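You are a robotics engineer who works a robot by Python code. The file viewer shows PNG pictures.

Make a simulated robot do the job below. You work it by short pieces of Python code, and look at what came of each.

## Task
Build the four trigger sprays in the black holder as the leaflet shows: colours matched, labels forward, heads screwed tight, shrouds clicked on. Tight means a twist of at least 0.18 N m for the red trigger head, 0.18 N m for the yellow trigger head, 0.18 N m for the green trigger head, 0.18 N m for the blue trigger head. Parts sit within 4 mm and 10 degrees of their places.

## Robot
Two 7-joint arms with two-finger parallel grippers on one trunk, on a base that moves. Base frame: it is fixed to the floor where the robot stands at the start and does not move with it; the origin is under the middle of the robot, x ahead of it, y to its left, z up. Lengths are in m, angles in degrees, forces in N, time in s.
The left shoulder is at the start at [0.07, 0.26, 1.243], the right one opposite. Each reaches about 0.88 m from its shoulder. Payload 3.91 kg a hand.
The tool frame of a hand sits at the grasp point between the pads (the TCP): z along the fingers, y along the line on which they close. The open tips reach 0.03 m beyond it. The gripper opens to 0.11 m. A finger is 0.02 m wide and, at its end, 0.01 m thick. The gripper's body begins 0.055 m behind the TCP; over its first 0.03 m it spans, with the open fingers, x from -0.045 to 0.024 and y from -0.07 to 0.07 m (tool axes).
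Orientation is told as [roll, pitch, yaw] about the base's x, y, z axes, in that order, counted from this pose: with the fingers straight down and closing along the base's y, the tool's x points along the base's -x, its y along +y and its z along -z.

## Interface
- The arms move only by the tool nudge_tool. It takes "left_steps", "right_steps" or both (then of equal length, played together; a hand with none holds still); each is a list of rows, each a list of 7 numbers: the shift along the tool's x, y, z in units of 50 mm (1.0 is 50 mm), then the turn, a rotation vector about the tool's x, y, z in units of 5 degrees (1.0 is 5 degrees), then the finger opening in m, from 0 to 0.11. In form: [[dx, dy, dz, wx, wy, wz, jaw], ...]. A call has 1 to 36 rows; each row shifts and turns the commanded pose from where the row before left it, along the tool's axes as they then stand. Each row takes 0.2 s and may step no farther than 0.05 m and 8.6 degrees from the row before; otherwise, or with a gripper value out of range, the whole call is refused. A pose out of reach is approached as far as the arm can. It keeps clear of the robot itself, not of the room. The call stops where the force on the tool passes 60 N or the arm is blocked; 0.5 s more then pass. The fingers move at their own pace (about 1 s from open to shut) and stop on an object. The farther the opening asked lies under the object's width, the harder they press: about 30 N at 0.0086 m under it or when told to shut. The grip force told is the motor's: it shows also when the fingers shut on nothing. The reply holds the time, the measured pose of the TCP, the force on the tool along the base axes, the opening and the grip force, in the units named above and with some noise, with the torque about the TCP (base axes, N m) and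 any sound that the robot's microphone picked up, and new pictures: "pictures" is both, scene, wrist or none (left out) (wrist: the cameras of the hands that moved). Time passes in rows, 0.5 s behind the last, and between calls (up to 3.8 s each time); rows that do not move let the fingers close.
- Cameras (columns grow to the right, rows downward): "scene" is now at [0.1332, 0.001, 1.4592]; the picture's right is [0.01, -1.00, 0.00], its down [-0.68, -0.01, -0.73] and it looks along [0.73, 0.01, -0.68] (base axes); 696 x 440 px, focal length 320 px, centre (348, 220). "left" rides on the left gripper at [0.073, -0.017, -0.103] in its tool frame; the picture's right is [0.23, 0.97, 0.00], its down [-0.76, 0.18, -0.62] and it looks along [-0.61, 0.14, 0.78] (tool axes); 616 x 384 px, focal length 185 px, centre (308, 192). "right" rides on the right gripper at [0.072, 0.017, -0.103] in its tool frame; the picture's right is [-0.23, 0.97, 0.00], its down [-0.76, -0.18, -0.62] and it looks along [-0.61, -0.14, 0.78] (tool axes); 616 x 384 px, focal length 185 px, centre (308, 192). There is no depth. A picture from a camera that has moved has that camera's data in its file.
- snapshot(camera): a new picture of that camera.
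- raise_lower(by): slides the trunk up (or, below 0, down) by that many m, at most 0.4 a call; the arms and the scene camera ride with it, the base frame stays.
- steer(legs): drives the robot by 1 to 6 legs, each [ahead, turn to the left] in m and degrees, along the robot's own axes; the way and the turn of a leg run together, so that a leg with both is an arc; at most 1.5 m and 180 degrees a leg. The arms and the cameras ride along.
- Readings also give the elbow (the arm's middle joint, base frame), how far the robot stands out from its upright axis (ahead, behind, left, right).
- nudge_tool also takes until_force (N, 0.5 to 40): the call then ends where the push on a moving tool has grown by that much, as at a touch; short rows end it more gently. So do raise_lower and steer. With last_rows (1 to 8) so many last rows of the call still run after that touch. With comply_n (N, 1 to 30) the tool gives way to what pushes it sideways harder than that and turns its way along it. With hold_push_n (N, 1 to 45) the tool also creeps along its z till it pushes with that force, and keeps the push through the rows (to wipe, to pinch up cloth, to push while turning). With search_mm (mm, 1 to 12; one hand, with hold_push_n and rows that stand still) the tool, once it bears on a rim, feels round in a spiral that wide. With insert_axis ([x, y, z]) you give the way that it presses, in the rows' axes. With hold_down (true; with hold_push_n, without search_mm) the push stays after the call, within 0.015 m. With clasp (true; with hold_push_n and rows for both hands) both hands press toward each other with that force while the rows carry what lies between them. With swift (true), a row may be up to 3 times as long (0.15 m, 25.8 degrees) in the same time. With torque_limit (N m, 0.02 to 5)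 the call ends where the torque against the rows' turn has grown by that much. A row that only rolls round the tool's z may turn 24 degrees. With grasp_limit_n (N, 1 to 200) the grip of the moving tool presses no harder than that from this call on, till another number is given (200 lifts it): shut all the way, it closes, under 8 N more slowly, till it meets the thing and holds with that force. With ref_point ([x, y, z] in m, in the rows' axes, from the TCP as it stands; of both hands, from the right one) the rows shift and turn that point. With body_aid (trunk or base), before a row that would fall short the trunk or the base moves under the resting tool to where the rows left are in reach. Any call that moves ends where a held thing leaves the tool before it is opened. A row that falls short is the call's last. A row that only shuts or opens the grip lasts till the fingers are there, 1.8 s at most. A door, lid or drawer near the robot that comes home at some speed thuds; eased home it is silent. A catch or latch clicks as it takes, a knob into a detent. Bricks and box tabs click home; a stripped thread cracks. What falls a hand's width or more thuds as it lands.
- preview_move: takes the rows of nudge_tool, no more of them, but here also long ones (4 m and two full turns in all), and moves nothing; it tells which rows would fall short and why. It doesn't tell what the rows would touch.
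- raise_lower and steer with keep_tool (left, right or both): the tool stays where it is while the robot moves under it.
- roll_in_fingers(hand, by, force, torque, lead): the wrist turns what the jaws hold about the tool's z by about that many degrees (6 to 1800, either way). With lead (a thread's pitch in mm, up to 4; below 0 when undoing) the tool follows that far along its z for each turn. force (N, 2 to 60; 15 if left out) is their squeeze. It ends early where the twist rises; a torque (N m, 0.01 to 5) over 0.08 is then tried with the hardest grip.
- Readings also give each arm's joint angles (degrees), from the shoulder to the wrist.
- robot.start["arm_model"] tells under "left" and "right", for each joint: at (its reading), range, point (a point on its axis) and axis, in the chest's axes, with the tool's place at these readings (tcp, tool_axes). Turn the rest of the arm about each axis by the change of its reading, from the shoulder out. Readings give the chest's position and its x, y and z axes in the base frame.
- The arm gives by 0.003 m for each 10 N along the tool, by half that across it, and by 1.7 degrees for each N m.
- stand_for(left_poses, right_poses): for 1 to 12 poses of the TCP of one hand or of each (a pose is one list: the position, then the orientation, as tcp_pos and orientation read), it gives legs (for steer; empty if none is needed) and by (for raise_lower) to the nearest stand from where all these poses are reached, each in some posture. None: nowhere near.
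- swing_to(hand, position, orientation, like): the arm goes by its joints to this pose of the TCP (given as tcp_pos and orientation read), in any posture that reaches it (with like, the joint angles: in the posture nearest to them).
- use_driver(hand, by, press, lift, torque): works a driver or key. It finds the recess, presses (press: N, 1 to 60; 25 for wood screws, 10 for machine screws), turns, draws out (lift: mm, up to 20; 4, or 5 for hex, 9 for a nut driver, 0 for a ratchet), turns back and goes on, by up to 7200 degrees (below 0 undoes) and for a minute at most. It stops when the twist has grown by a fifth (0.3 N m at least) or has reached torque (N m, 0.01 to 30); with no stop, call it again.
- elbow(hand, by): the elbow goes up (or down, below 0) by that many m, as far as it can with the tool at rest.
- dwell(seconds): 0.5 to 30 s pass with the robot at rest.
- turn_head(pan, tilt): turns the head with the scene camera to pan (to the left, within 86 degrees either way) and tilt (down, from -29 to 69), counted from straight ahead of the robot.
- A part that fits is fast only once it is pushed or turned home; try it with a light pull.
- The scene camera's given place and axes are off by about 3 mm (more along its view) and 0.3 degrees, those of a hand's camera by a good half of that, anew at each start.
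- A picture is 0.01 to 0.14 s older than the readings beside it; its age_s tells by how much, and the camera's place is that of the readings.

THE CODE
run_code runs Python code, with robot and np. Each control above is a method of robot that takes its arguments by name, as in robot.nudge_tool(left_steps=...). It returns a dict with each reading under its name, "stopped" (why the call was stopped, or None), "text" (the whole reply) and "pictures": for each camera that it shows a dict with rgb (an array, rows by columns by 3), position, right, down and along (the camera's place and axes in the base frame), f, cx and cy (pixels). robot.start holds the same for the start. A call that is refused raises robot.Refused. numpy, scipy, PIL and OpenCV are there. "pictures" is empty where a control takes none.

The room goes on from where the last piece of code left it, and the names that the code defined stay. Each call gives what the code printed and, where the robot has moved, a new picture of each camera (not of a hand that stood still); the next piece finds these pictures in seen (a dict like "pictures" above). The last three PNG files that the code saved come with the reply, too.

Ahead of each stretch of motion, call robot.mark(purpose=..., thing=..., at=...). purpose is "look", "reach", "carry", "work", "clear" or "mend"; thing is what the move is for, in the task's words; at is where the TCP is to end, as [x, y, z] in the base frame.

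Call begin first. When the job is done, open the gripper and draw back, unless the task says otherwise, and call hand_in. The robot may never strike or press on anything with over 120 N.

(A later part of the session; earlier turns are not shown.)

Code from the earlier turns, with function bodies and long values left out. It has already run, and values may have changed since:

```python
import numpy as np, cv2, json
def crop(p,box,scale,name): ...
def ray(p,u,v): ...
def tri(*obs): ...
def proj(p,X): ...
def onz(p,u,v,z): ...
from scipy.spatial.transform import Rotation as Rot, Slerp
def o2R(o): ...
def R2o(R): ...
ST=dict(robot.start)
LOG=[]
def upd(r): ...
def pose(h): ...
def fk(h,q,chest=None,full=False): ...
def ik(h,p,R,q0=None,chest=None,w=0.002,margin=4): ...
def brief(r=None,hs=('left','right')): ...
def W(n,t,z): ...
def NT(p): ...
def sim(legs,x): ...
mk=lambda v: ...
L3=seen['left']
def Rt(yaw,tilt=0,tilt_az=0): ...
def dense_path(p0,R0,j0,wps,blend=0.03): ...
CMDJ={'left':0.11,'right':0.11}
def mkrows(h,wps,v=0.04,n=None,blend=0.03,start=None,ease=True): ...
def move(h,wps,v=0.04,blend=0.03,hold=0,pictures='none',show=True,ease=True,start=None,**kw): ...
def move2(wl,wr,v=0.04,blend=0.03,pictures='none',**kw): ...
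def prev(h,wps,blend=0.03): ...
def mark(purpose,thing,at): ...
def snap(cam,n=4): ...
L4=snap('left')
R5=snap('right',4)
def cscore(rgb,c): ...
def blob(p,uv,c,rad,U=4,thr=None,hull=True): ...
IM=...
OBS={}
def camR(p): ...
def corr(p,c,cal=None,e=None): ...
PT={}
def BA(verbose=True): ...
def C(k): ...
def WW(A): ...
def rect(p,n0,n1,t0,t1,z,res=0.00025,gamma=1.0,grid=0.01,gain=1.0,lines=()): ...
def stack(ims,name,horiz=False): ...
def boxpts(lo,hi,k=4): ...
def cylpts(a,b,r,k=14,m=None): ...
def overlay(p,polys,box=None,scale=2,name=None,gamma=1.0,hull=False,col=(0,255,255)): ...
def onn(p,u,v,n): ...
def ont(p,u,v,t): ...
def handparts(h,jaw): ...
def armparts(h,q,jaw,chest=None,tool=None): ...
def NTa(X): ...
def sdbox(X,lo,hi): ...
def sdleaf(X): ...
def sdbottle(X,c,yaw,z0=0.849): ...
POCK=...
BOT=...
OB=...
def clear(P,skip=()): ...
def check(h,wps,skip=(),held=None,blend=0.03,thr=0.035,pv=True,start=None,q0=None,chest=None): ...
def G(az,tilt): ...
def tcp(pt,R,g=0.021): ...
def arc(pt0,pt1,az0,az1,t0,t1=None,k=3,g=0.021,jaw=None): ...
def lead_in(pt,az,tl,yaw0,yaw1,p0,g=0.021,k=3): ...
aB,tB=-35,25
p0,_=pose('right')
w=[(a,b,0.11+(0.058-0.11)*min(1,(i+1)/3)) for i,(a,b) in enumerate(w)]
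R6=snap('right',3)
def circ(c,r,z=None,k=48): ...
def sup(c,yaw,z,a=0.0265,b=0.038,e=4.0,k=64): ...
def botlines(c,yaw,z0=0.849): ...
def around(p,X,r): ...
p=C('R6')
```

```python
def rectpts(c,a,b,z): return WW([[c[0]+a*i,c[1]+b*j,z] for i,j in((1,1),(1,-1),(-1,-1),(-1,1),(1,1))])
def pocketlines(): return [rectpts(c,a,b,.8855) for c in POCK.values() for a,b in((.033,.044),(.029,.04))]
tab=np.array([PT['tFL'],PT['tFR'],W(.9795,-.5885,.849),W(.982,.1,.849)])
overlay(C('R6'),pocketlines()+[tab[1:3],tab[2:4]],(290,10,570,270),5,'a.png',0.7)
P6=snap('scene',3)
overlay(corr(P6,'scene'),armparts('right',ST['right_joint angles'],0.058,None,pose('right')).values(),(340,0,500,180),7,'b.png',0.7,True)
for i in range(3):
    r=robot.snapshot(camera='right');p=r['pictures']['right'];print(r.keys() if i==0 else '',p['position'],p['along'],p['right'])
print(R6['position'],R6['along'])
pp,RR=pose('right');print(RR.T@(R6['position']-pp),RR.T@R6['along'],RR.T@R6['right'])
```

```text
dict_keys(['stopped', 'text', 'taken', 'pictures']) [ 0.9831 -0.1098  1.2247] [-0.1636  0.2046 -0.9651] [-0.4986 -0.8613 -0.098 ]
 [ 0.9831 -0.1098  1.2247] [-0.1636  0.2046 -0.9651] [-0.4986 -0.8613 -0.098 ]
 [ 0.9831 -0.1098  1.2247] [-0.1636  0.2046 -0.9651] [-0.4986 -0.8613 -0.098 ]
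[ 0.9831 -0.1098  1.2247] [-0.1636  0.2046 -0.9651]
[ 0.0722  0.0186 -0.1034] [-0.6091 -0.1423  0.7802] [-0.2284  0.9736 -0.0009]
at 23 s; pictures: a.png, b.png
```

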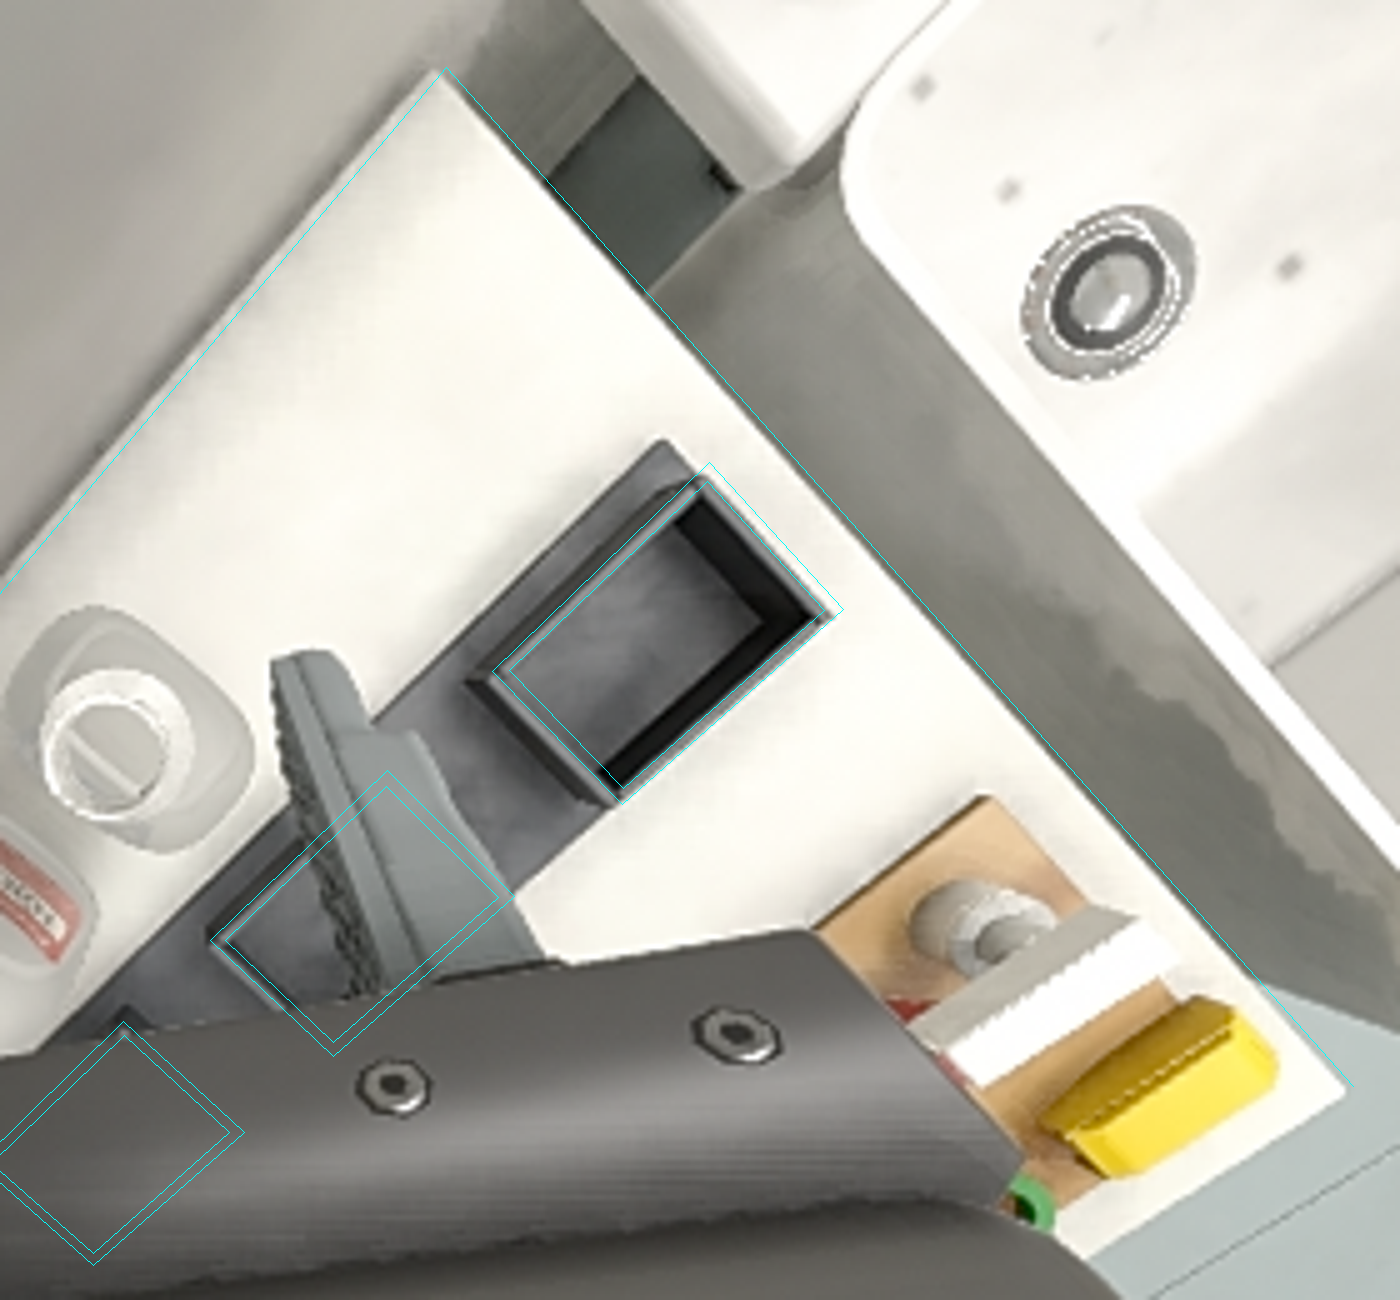

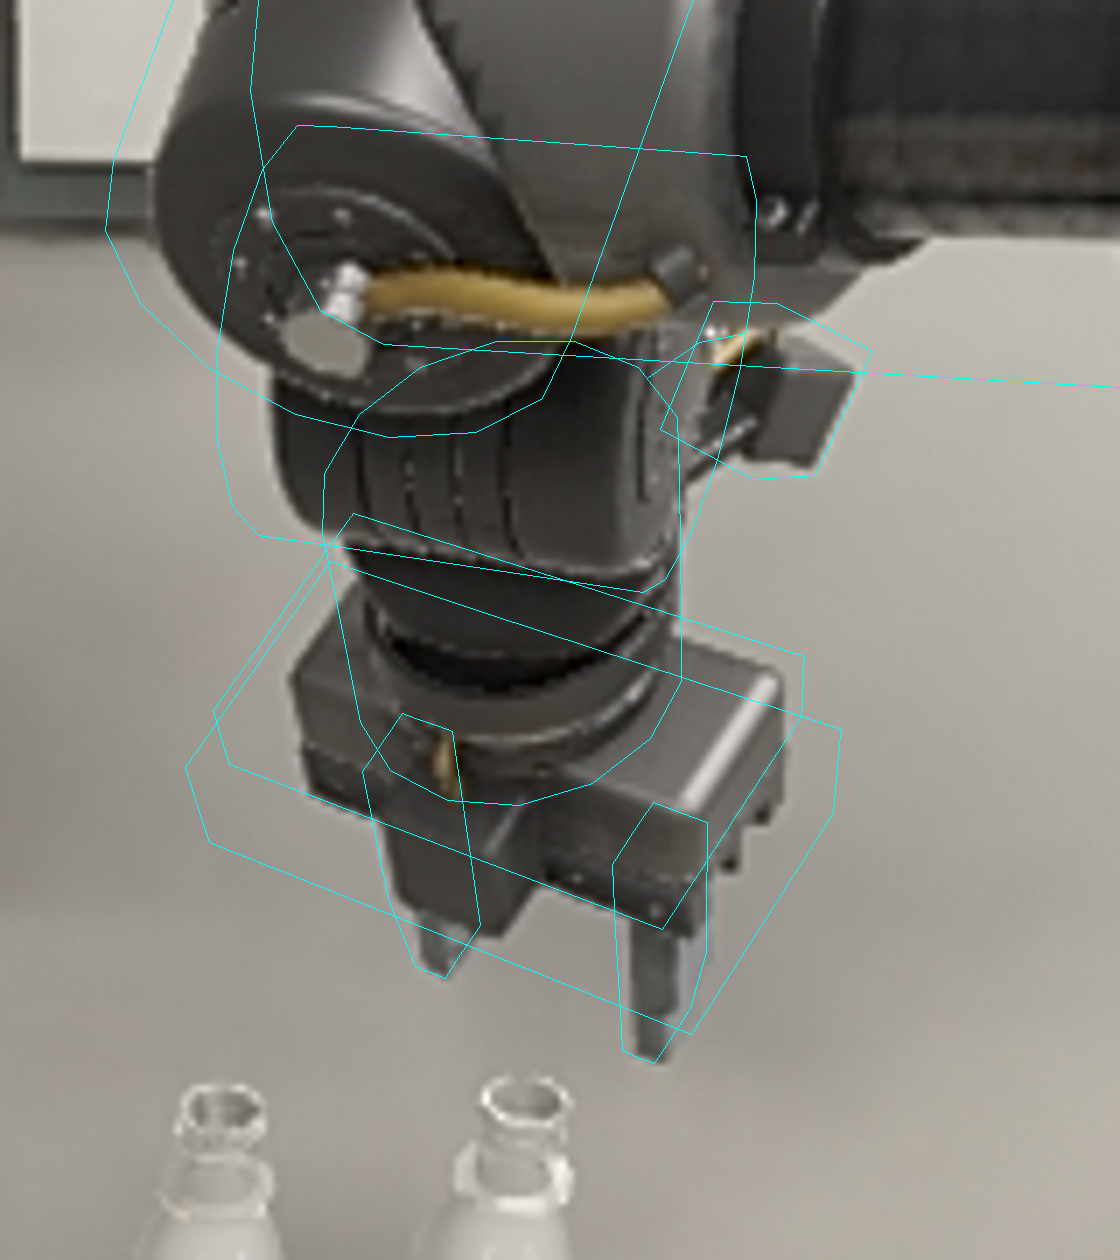

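```python
for c,cc in POCK.items():
    for nm,(i,j) in dict(BL=(1,1),BR=(1,-1),FR=(-1,-1),FL=(-1,1)).items():
        X=W(cc[0]+.033*i,cc[1]+.044*j,.8855)
        for k in('P5','P3','P2' if c in('red','yellow') else 'P5'): OBS[(k,'pk_%s_%s'%(c,nm))]=proj(C(k),X)
def add(k,box,sc,**d):
    for f,(x,y) in d.items(): OBS[(k,f)]=np.array([box[0]+x/sc,box[1]+y/sc])
add('R6',(290,10),5,tBR=(437,70),tFR=(1347,1092),pk_blue_BR=(700,474),pk_blue_FR=(836,614),pk_blue_FL=(615,808),pk_blue_BL=(484,680),top_blue=(109,757))
for f in list(PT):
    if f.startswith('pk_'): PT.pop(f)
BA()
```

```text
scene [1.4 0.6 1.2] [-0.46 -0.08  0.03] sd [1. 1. 1.] [0.1  0.09 0.07]
left [0.2 2.2 3.9] [ 0.01  0.01 -0.04] sd [0.9 1.  1.2] [0.12 0.1  0.1 ]
right [0.1 0.8 0.9] [-0.14  0.1   0.04] sd [0.8 1.1 1.3] [0.1  0.11 0.1 ]
L0 0.5 [-0.1 -0.   0. ] [ 0.05 -0.04  0.05] {'ring_yellow': array([ 0.6, -1.3]), 'top_yellow': array([-0. ,  1.2])}
L3 0.17 [ 0.  -0.3 -0.1] [ 0.03  0.02 -0.02] {}
L4 0.18 [-0.   0.5  0.2] [-0.05 -0.01 -0.  ] {}
P1 0.15 [ 0.2 -0.1 -0.2] [0.02 0.06 0.02] {}
P2 0.17 [-0.6 -0.9  0.2] [0.05 0.03 0.04] {}
P3 0.17 [ 0.2  0.1 -0.2] [ 0.03 -0.04  0.03] {}
P4 0.1 [ 0.   0.2 -0.1] [-0.05 -0.   -0.01] {}
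P5 0.18 [-0.  -0.   0.2] [-0.03  0.01 -0.01] {}
R0 0.52 [0.2 0.4 0.3] [ 0.02 -0.02  0.  ] {'ring_yellow': array([-0.1, -1. ]), 'top_green': array([-1.1,  0.4]), 'tFR': array([0.1, 1.6])}
R5 0.16 [-0.   0.1  0.1] [-0.06  0.01 -0.01] {}
R6 0.15 [ 0.  -0.1 -0.2] [0.03 0.01 0.01] {}
S 0.22 [-0.2 -0.1  0.3] [ 0.03  0.04 -0.09] {}
bFL [ 0.5056 -0.043   0.8556] [0.7 0.7 1.9]
bFR [ 0.5035 -0.5618  0.8526] [1.1 1.2 2.4]
fl0 [0.8908 0.1672 1.0357] [1.3 1.7 2. ]
fl1 [0.8903 0.1196 1.036 ] [1.3 1.5 1.9]
fl2 [0.8902 0.0718 1.036 ] [1.3 1.4 1.9]
fl3 [0.8901 0.0237 1.0359] [1.4 1.4 2. ]
lab_blue [ 0.7638 -0.5058  0.8702] [1.7 1.  2.6]
lab_green [ 0.7642 -0.3706  0.8709] [1.6 0.8 2.4]
lab_red [ 0.7664 -0.1009  0.8701] [2.  1.  2.7]
lab_yellow [ 0.7636 -0.2354  0.8725] [1.7 0.7 2.5]
pk_blue_BL [ 0.8304 -0.4616  0.8843] [1.  0.9 2.1]
pk_blue_BR [ 0.83   -0.5494  0.8846] [1.1 1.1 2.2]
pk_blue_FL [ 0.765  -0.4624  0.8837] [0.9 0.9 2. ]
pk_blue_FR [ 0.7648 -0.5506  0.8839] [0.9 1.1 2. ]
pk_green_BL [ 0.8246 -0.3261  0.8919] [15.3  2.4 17.5]
pk_green_BR [ 0.8261 -0.4134  0.89  ] [16.3  1.  17.7]
pk_green_FL [ 0.76   -0.3262  0.8912] [12.9  1.8 17. ]
pk_green_FR [ 0.7613 -0.4136  0.8893] [13.9  1.3 17.2]
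pk_red_BL [ 0.83   -0.0579  0.8877] [2.  1.4 2.7]
pk_red_BR [ 0.8299 -0.1455  0.8876] [2.1 1.1 2.8]
pk_red_FL [ 0.7644 -0.0578  0.8876] [1.6 1.2 2.6]
pk_red_FR [ 0.7643 -0.1454  0.8876] [1.8 1.  2.7]
pk_yellow_BL [ 0.8294 -0.1922  0.8876] [2.2 1.  2.8]
pk_yellow_BR [ 0.8293 -0.2798  0.8876] [2.4 0.8 2.9]
pk_yellow_FL [ 0.7638 -0.1922  0.8875] [1.9 0.9 2.7]
pk_yellow_FR [ 0.7637 -0.2798  0.8875] [2.  0.8 2.8]
ring_blue [ 0.5427 -0.0524  0.864 ] [0.7 0.7 1.9]
ring_green [ 0.5257 -0.46    0.8645] [0.9 0.9 2. ]
ring_red [ 0.5641 -0.1238  0.8638] [0.7 0.6 1.9]
ring_yellow [ 0.5542 -0.1803  0.8646] [0.7 0.6 1.9]
shr_blue [ 0.5392 -0.2611  0.8718] [0.9 0.8 2.3]
shr_green [ 0.5748 -0.3815  0.8726] [1.2 0.9 2.5]
shr_red [ 0.5889 -0.252   0.8716] [1.1 0.8 2.5]
shr_yellow [ 0.5374 -0.5294  0.8681] [2.3 1.9 3.9]
tBR [ 0.9812 -0.5875  0.8502] [1.8 1.3 2.7]
tFL [0.4727 0.2316 0.8481] [0.8 0.9 1.9]
tFR [ 0.4689 -0.5856  0.848 ] [0.9 1.2 2. ]
top_blue [ 0.9071 -0.3701  1.0342] [1.  0.7 1.8]
top_green [0.6003 0.1505 1.0343] [0.6 0.8 1.6]
top_red [ 0.9017 -0.2788  1.0335] [3.3 0.8 2.8]
top_yellow [0.624  0.0332 1.0355] [0.6 0.7 1.5]
at 23 s; pictures: none, as the robot has not moved
```

```python
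POCK=dict(red=np.array([0.7992,-0.1013]),yellow=np.array([0.7987,-0.236]),green=np.array([0.7981,-0.371]),blue=np.array([0.7975,-0.506]))
BOT=dict(green=(np.array([0.6003,0.1505]),214.5,.849),yellow=(np.array([0.624,0.0332]),72,.849),red=(np.array([0.900,-0.2788]),270,.849),blue=(np.array([0.9071,-0.3701]),90,.849))
MOUNT={}
for h,s in(('left',-1),('right',1)):
    o=np.array([.0725,.017*s,-.103]);al=np.array([0,0,-.01])-o;al/=np.linalg.norm(al);rt=np.array([-.017*s,.0725,0]);rt/=np.linalg.norm(rt)
    MOUNT[h]=(o,np.stack([rt,np.cross(al,rt),al],1))
def hand_of(p,h):
    R=camR(p)@MOUNT[h][1].T;return p['position']-R@MOUNT[h][0],R
pose_read=pose if 'pose_read' not in globals() else pose_read
def pose(h): return hand_of(robot.snapshot(camera=h)['pictures'][h],h)
for h in('left','right'):
    a,A=pose(h);b,B=pose_read(h);print(h,NT(a)-NT(b),np.degrees(Rot.from_matrix(A@B.T).as_rotvec()))
print(NT(pose('right')[0])-NT(w[-1][0]),np.degrees(Rot.from_matrix(pose('right')[1]@w[-1][1].T).as_rotvec()))
def padlines(p,h,gap):
    a,A=hand_of(p,h);return [a+np.array([[.01,s*gap/2,-.04],[.01,s*gap/2,.03],[-.01,s*gap/2,.03],[-.01,s*gap/2,-.04]])@A.T for s in(1,-1)]
p=C('R6');i1=overlay(p,botlines(*BOT['blue'][:2])+botlines(*BOT['red'][:2])+padlines(R6,'right',.058),(225,120,400,240),8,'a.png')
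i2=overlay(C('L4'),padlines(L4,'left',.07)+botlines(*BOT['green'][:2]),(200,60,420,240),7,'b.png',0.7)
stack([overlay(C('L3'),padlines(L3,'left',.11),(150,110,460,250),5,None,0.7),overlay(C('R5'),padlines(R5,'right',.11),(170,110,480,250),5,None,0.7)],'c.png')
```

```text
left [ 0.0007 -0.0019 -0.0008] [-0.1964 -0.2717 -0.0867]
right [-0.0014 -0.0011  0.0003] [-0.0138  0.0555 -0.0209]
[-0.0012  0.0011  0.0016] [ 0.0103 -0.1627 -0.0784]
at 23 s; pictures: a.png, b.png, c.png
```

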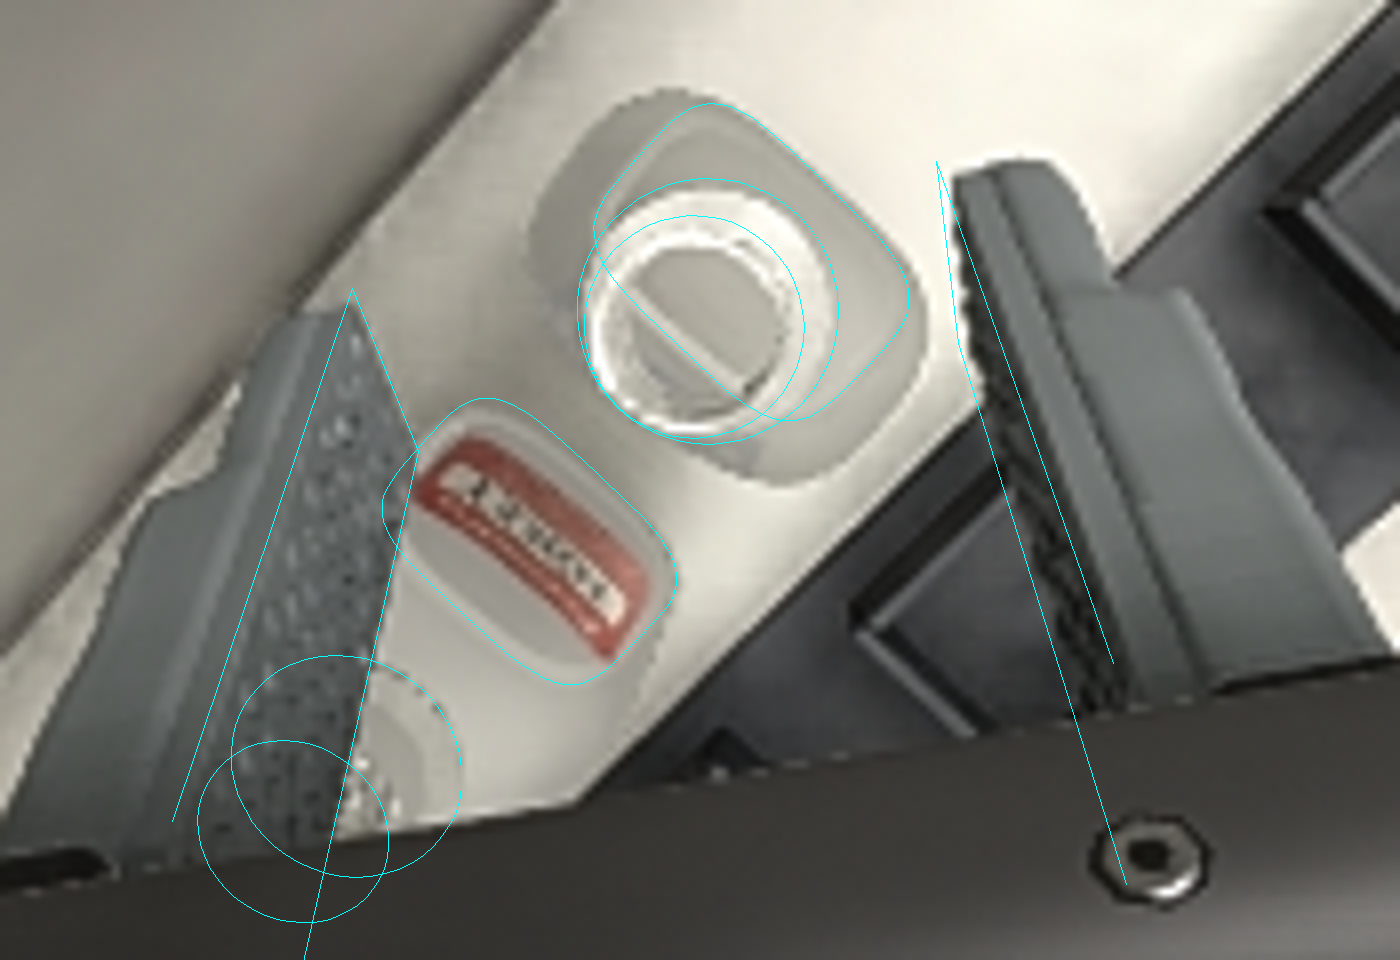

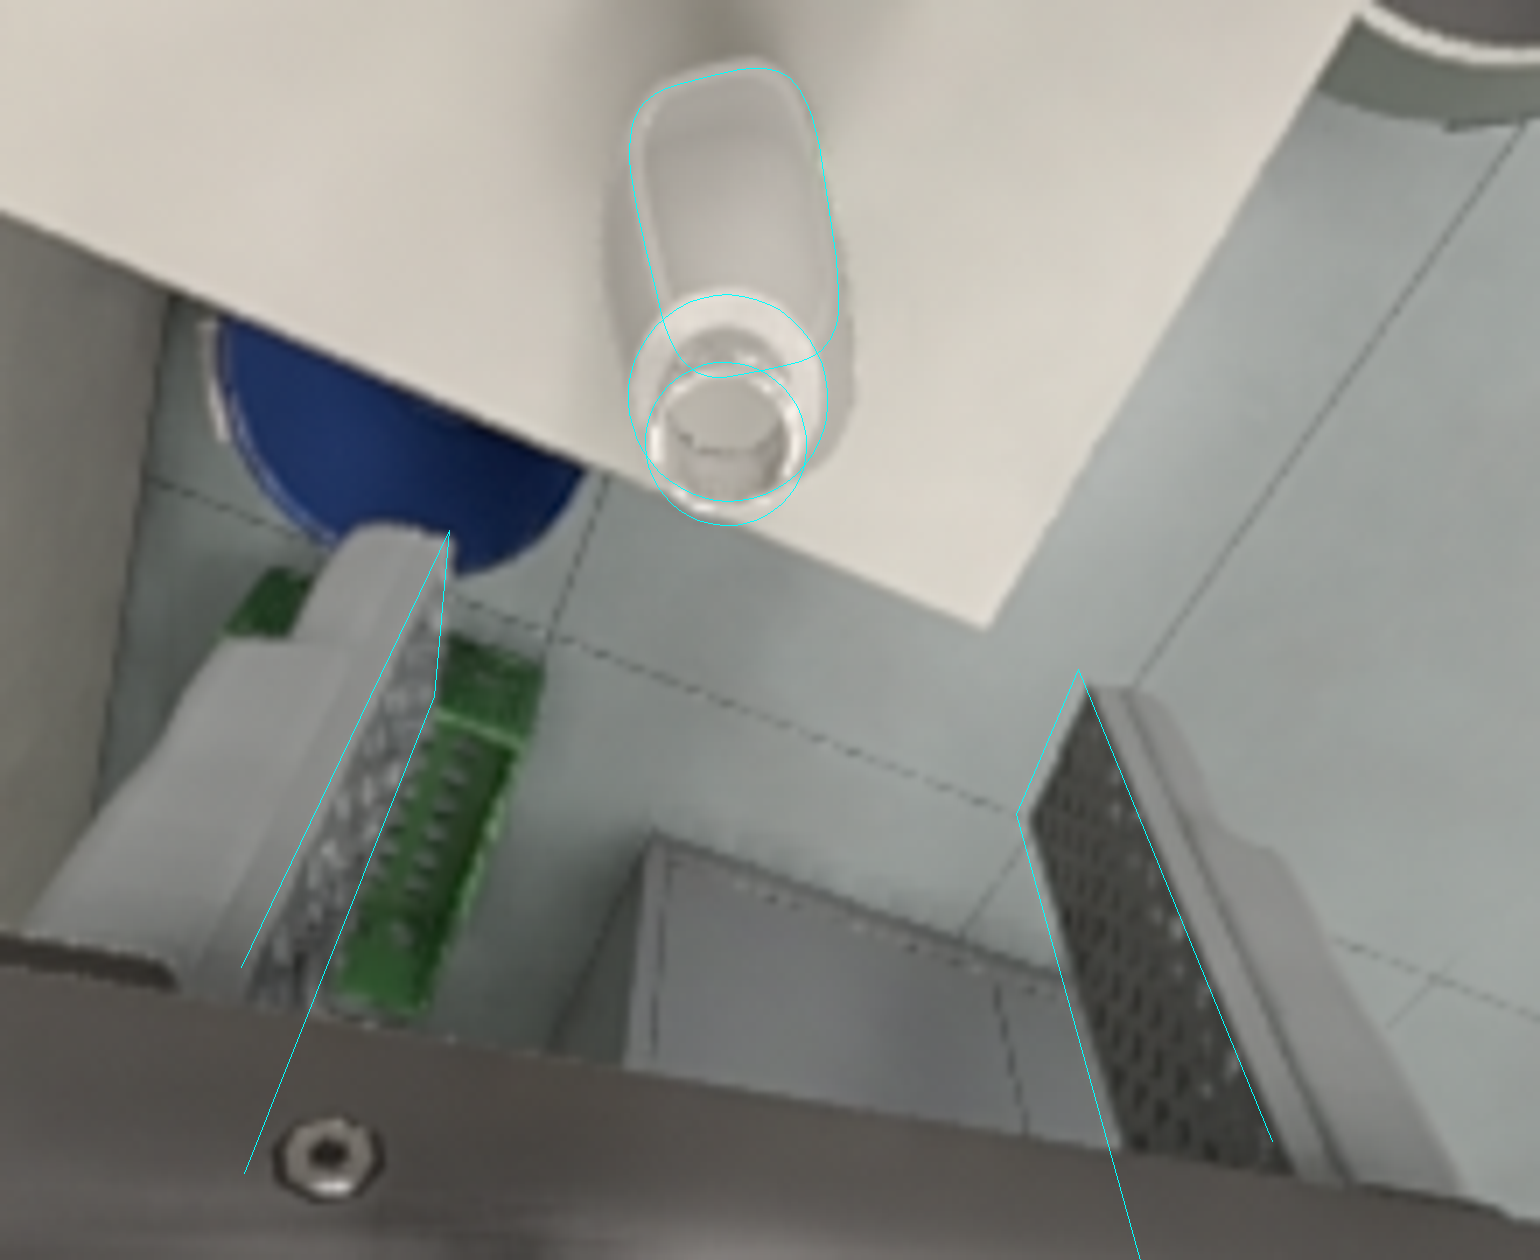

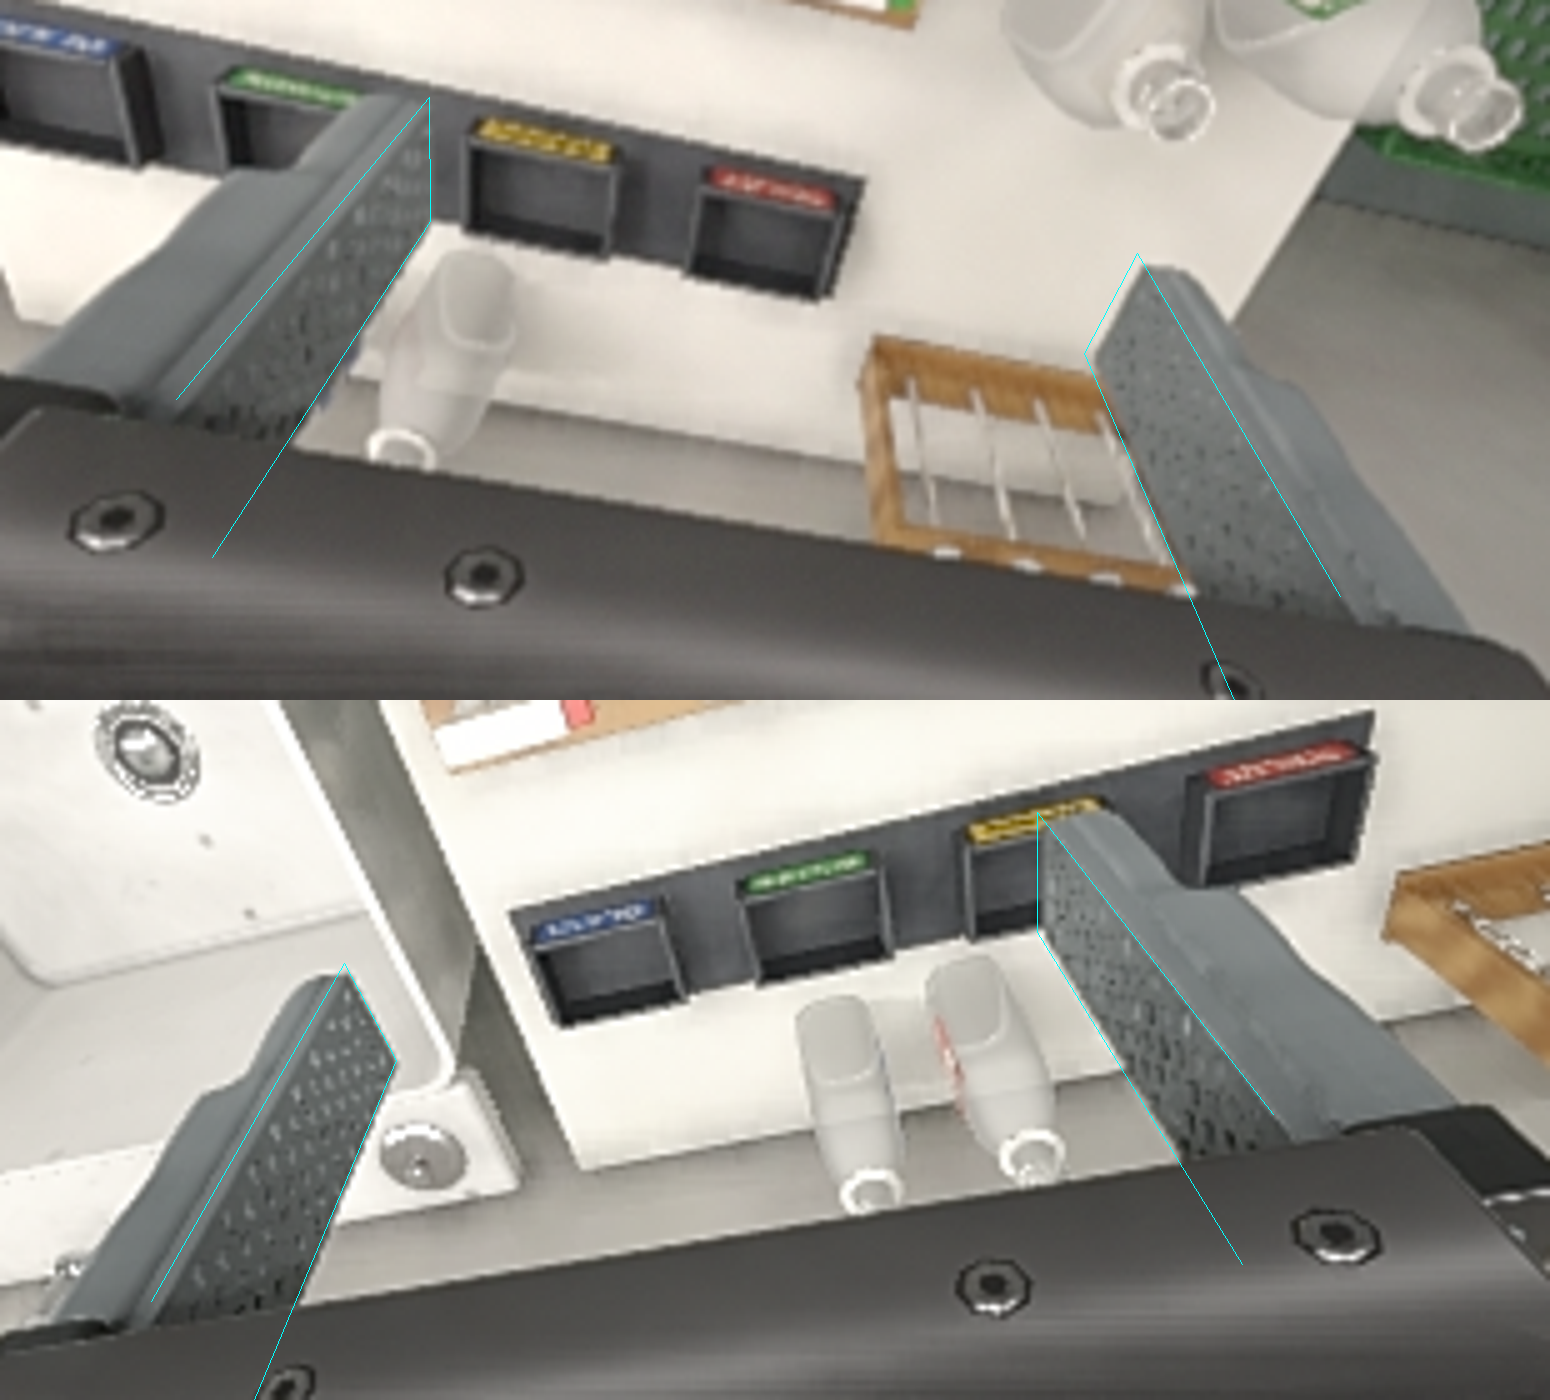

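```python
def run(h,rows,pictures='none',show=True,**kw):
    r=upd(robot.nudge_tool(**{h+'_steps':rows},pictures=pictures,**kw));CMDJ[h]=rows[-1][6]
    if show: brief(r,(h,))
    return r
def still(j,n=1): return [[0,0,0,0,0,0,j]]*n
def err(h,p,R):
    a,A=pose(h);print('  off (n,t,z mm)',np.round(NT(a-p)*1000,1),'deg',np.round(NT(np.degrees(Rot.from_matrix(A@R.T).as_rotvec())),2))
R=G(aB,tB);c=BOT['blue'][0];pg=tcp((*c,1.026),R)
mark("reach","blue bottle",pg)
rows=mkrows('right',[(pg,R,0.046)],v=0.022)+still(0.046,1)+still(0.0,1)
r=run('right',rows,grasp_limit_n=22)
err('right',pg,R)
R7=snap('right',2);p=corr(R7,'right')
overlay(p,botlines(*BOT['blue'][:2]),(225,100,400,240),7,'a.png')
```

```text
t 25.6 stopped: None
right [0.9686, -0.0866, 1.0429] [0.2, 25.1, 162.3] F [-0.6, 0.4, 0.0] T [-0.03, 0.01, 0.01] gap 0.0241 gf 17.7 q [109.6, -3.7, -124.6, 66.7, -70.5, 7.5, 13.3]
   left_mean force : [-0.05, 0.08, -0.09]
   right_mean force : [0.11, -0.02, -0.05]
   right joints allow a turn about the tool's z of : [160.0, -200.0]
  off (n,t,z mm) [ 0.8 -1.5  0.3] deg [-0.22  0.01  0.31]
at 26 s; pictures: scene, right, a.png
```

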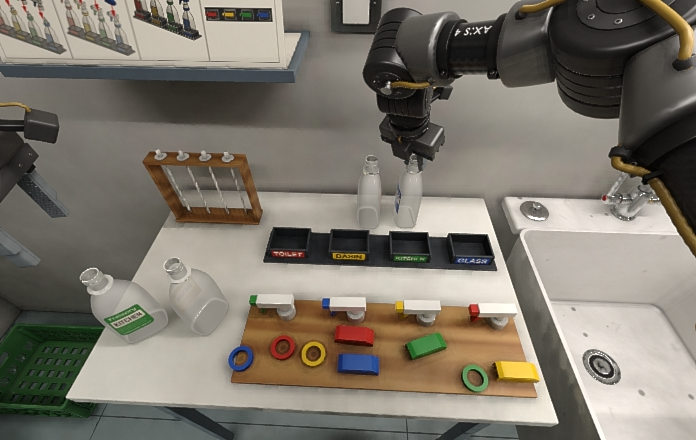

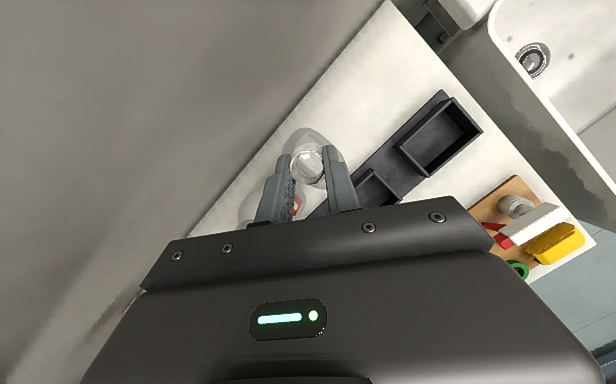

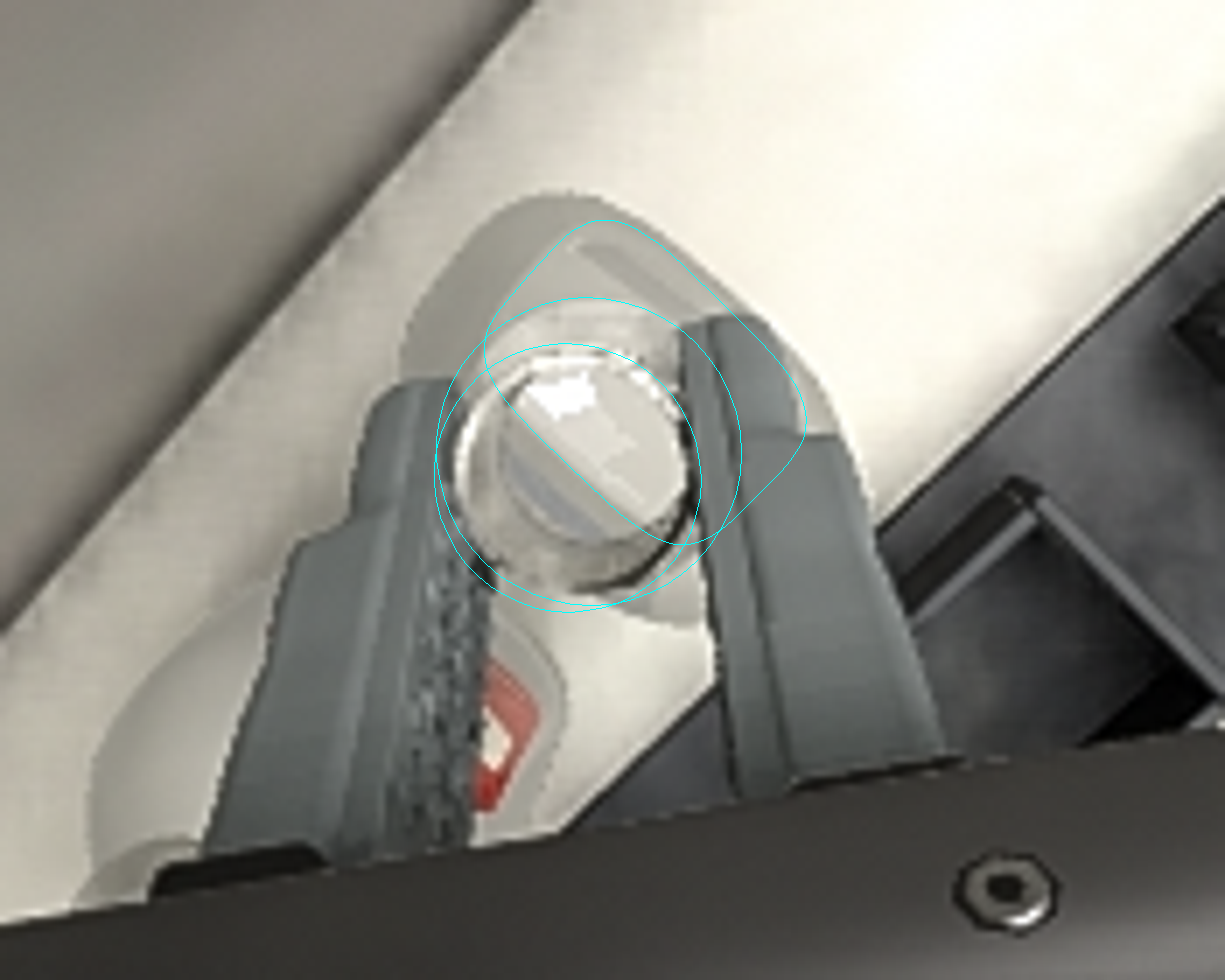

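```python
def Tm(p,R): T=np.eye(4);T[:3,:3]=R;T[:3,3]=p;return T
def objT(c,z,yaw): return Tm(W(c[0],c[1],z),Rot.from_euler('z',yaw+17,degrees=True).as_matrix())
HELD={}
def grab(h,To): HELD[h]=np.linalg.inv(Tm(*pose(h)))@To
def via(h,c,z,yaw,jaw=None):
    T=objT(c,z,yaw)@np.linalg.inv(HELD[h]);return (T[:3,3],T[:3,:3],jaw)
def heldT(h): return Tm(*pose(h))@HELD[h]
def tf(T,X): return np.asarray(X)@T[:3,:3].T+T[:3,3]
def loc(X): return NTa(X)
BL=[loc(x) for x in (circ((0,0),.013,.185),circ((0,0),.018,.16),sup((0,0),0,.002))]
BPTS=np.concatenate([loc(sup((0,0),0,z,k=16)) for z in(0,.03,.06,.1,.13)])
top=onz(p,225+572/7,100+472/7,1.0342);print(NT(top))
grab('right',objT(NT(top)[:2],.849,90))
c0=NT(top)[:2];c1=POCK['blue']
w=[via('right',c0,.905,90),via('right',c0+(c1-c0)*[.3,.45],.912,125),via('right',c0+(c1-c0)*[.7,.85],.912,165),via('right',c1,.906,180),via('right',c1,.893,180)]
check('right',w,skip=['bot_blue'],held=tf(HELD['right'],BPTS),blend=0.02)
mark("carry","blue bottle",w[-1][0])
r=move('right',w,v=0.035,blend=0.02)
err('right',*w[-1][:2])
def showheld(h,lines,extra=(),rw=(80,70),rs=(45,55),sc=(7,11),zc=0.05,gam=0.8,names=('a.png','b.png')):
    global PW,PS
    PW=corr(snap(h,2),h);PS=corr(snap('scene',3),'scene');T=heldT(h);L=[tf(T,x) for x in lines]+list(extra);X=tf(T,[0,0,zc])
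    overlay(PW,L,around(PW,X,rw),sc[0],names[0],gam);overlay(PS,L,around(PS,X,rs),sc[1],names[1],gam)
    print('boxes',around(PW,X,rw),around(PS,X,rs))
showheld('right',BL,[rectpts(c1,.029,.04,.885)])
```

```text
[ 0.9074 -0.3712  1.0342]
 near: {'table': (0, 'held', 0.0), 'holder': (7, 'held', 1.0)} ikerr 0.0 q [ 124.   42. -129.  107.  -43.   16.  -78.]
  every row is in reach
t 29.7 stopped: None
right [0.9082, -0.2556, 1.0878] [-0.5, 25.2, -107.8] F [0.1, 0.8, -1.5] T [0.01, -0.01, 0.01] gap 0.0241 gf 18.1 q [121.6, 43.0, -124.4, 106.2, -46.2, 15.6, -79.1]
   right joints allow a turn about the tool's z of : [260.0, -100.0]
  off (n,t,z mm) [ 0.9  3.  -1.3] deg [ 0.48  0.25 -0.04]
boxes (236, 86, 396, 226) (432, 172, 522, 282)
at 30 s; pictures: scene, right, a.png, b.png
```

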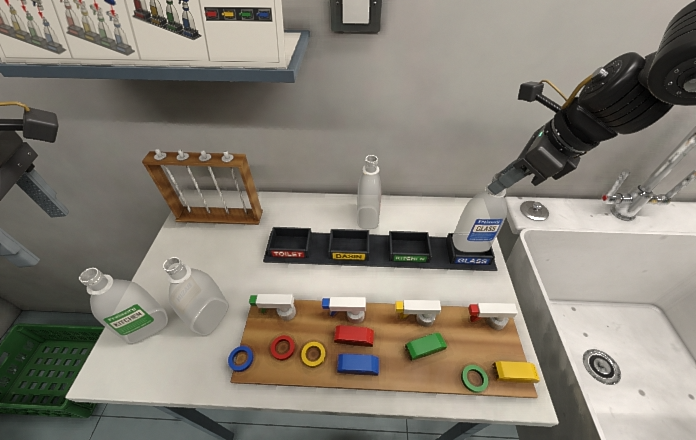

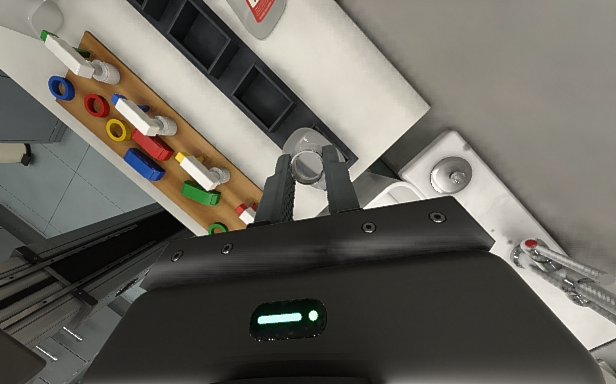

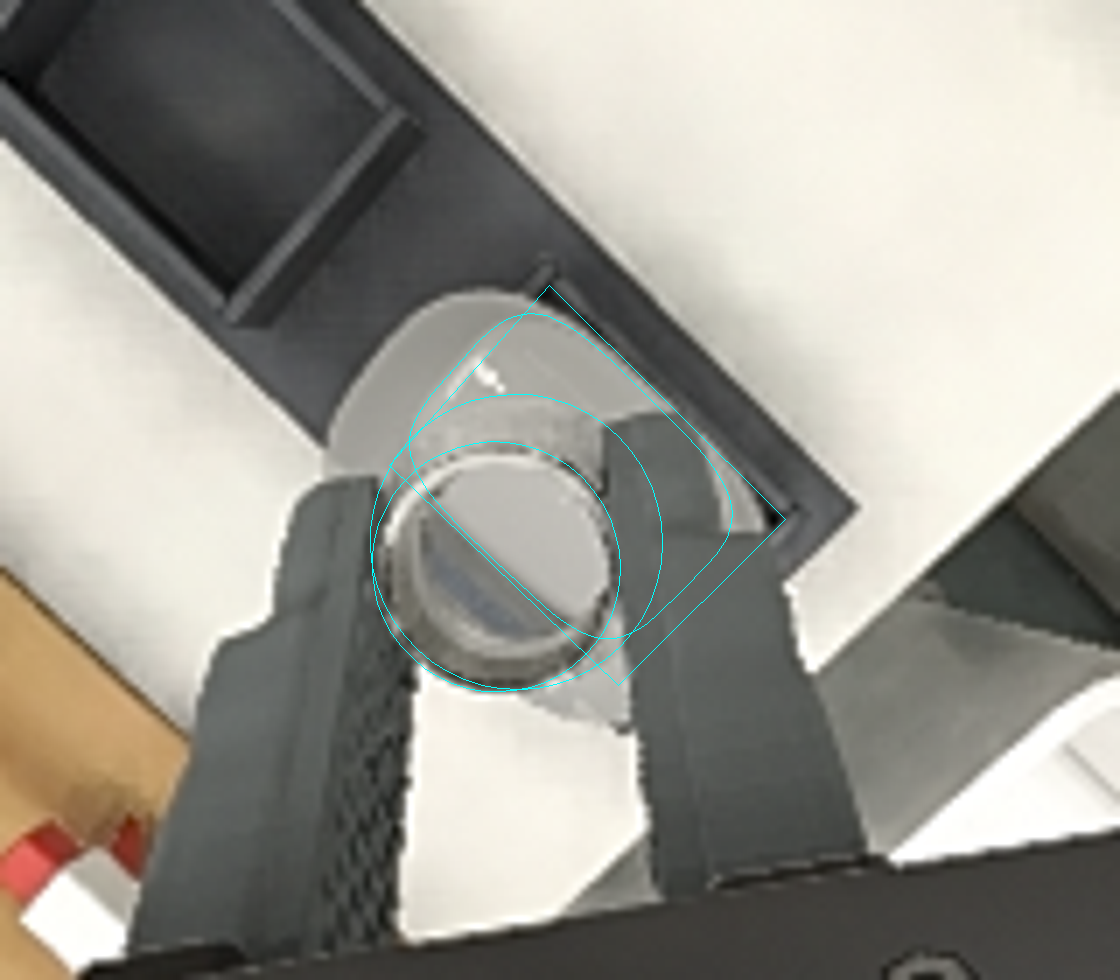

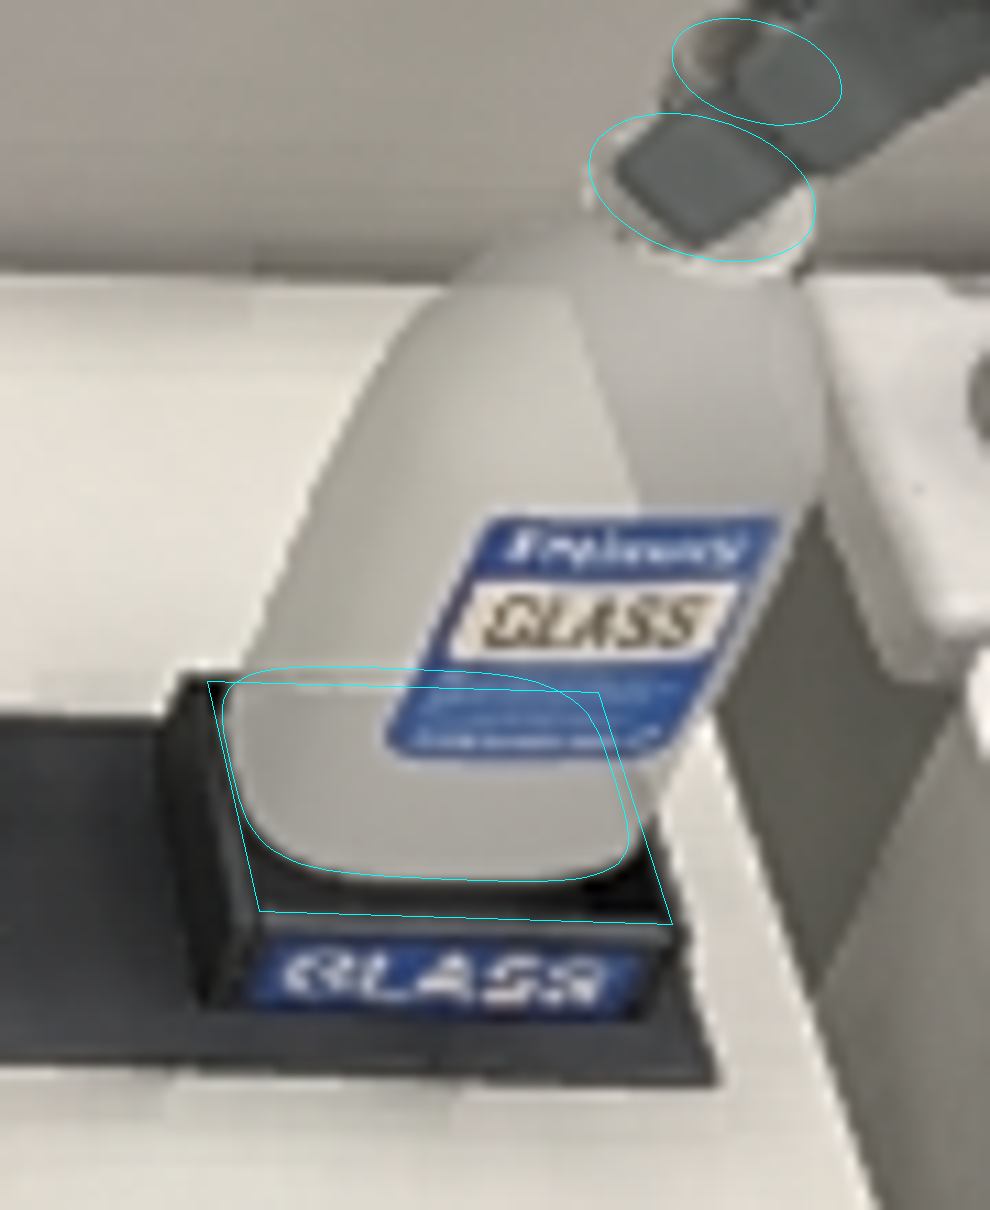

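```python
a,A=pose('right');b,B=pose_read('right')
print('cam-read',NT(a-b)*1000,NT(np.degrees(Rot.from_matrix(A@B.T).as_rotvec())))
print('read-target',NT(b-w[-1][0])*1000)
f,Fm=fk('right',ST['right_joint angles']);print('fk-target',NT(f-w[-1][0])*1000,NT(np.degrees(Rot.from_matrix(Fm@w[-1][1].T).as_rotvec())))
print(ST['chest position'],ST['chest axes'],ST['robot x, y, heading'])
for r_ in LOG[-8:]: print(r_.get('time_s'),r_.get('chest position'),r_.get('left_tcp_pos'),r_.get('robot x, y, heading'))
print(NT(heldT('right')[:3,3]))
tg=via('right',c1,.888,180)
mark("carry","blue bottle",via('right',c1,.853,180)[0])
r=move('right',[tg],v=0.004)
err('right',*tg[:2]);print(NT(heldT('right')[:3,3]))
```

```text
cam-read [-0.1226  0.2701  0.2548] [ 0.0512 -0.2342 -0.152 ]
read-target [ 1.0527  2.7195 -1.5093]
fk-target [ 1.0667  3.0151 -2.6984] [ 0.376   0.3456 -0.0314]
[0.293, -0.1732, 1.2419] [[0.9605, 0.2781, -0.0004], [-0.2781, 0.9605, -0.0001], [0.0004, 0.0002, 1.0]] [0.2941, -0.1752, 16.1]
3.0 [0.001, 0.0001, 1.2432] [0.3641, 0.1292, 1.2881] [-0.0008, 0.0007, -0.2]
9.4 [0.2935, -0.173, 1.2438] [0.6075, 0.0526, 1.2871] [0.2941, -0.1752, 16.2]
13.5 [0.293, -0.1733, 1.2435] [0.5281, 0.3139, 1.1612] [0.2941, -0.1752, 16.1]
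15.2 [0.2932, -0.1733, 1.2435] [0.5284, 0.3139, 1.161] [0.2941, -0.1752, 16.1]
16.6 [0.2932, -0.1733, 1.2435] [0.5284, 0.3139, 1.161] [0.2941, -0.1752, 16.1]
22.8 [0.2936, -0.174, 1.2418] [0.5284, 0.3138, 1.1611] [0.2941, -0.1752, 16.1]
25.6 [0.2926, -0.1732, 1.2423] [0.5283, 0.314, 1.161] [0.2941, -0.1752, 16.1]
29.7 [0.293, -0.1732, 1.2419] [0.5285, 0.3139, 1.1616] [0.2941, -0.1752, 16.1]
[ 0.7976 -0.5014  0.8918]
t 30.4 stopped: None
right [0.908, -0.2599, 1.084] [0.4, 25.0, -107.7] F [0.3, -0.2, -0.7] T [0.0, 0.01, 0.01] gap 0.0241 gf 17.9 q [121.5, 43.4, -124.6, 106.9, -46.2, 14.5, -79.4]
   right joints allow a turn about the tool's z of : [260.0, -90.0]
  off (n,t,z mm) [-1.3 -1.9  0.9] deg [-0.04 -0.31  0.02]
[ 0.7972 -0.5081  0.8889]
at 30 s; pictures: scene, right
```

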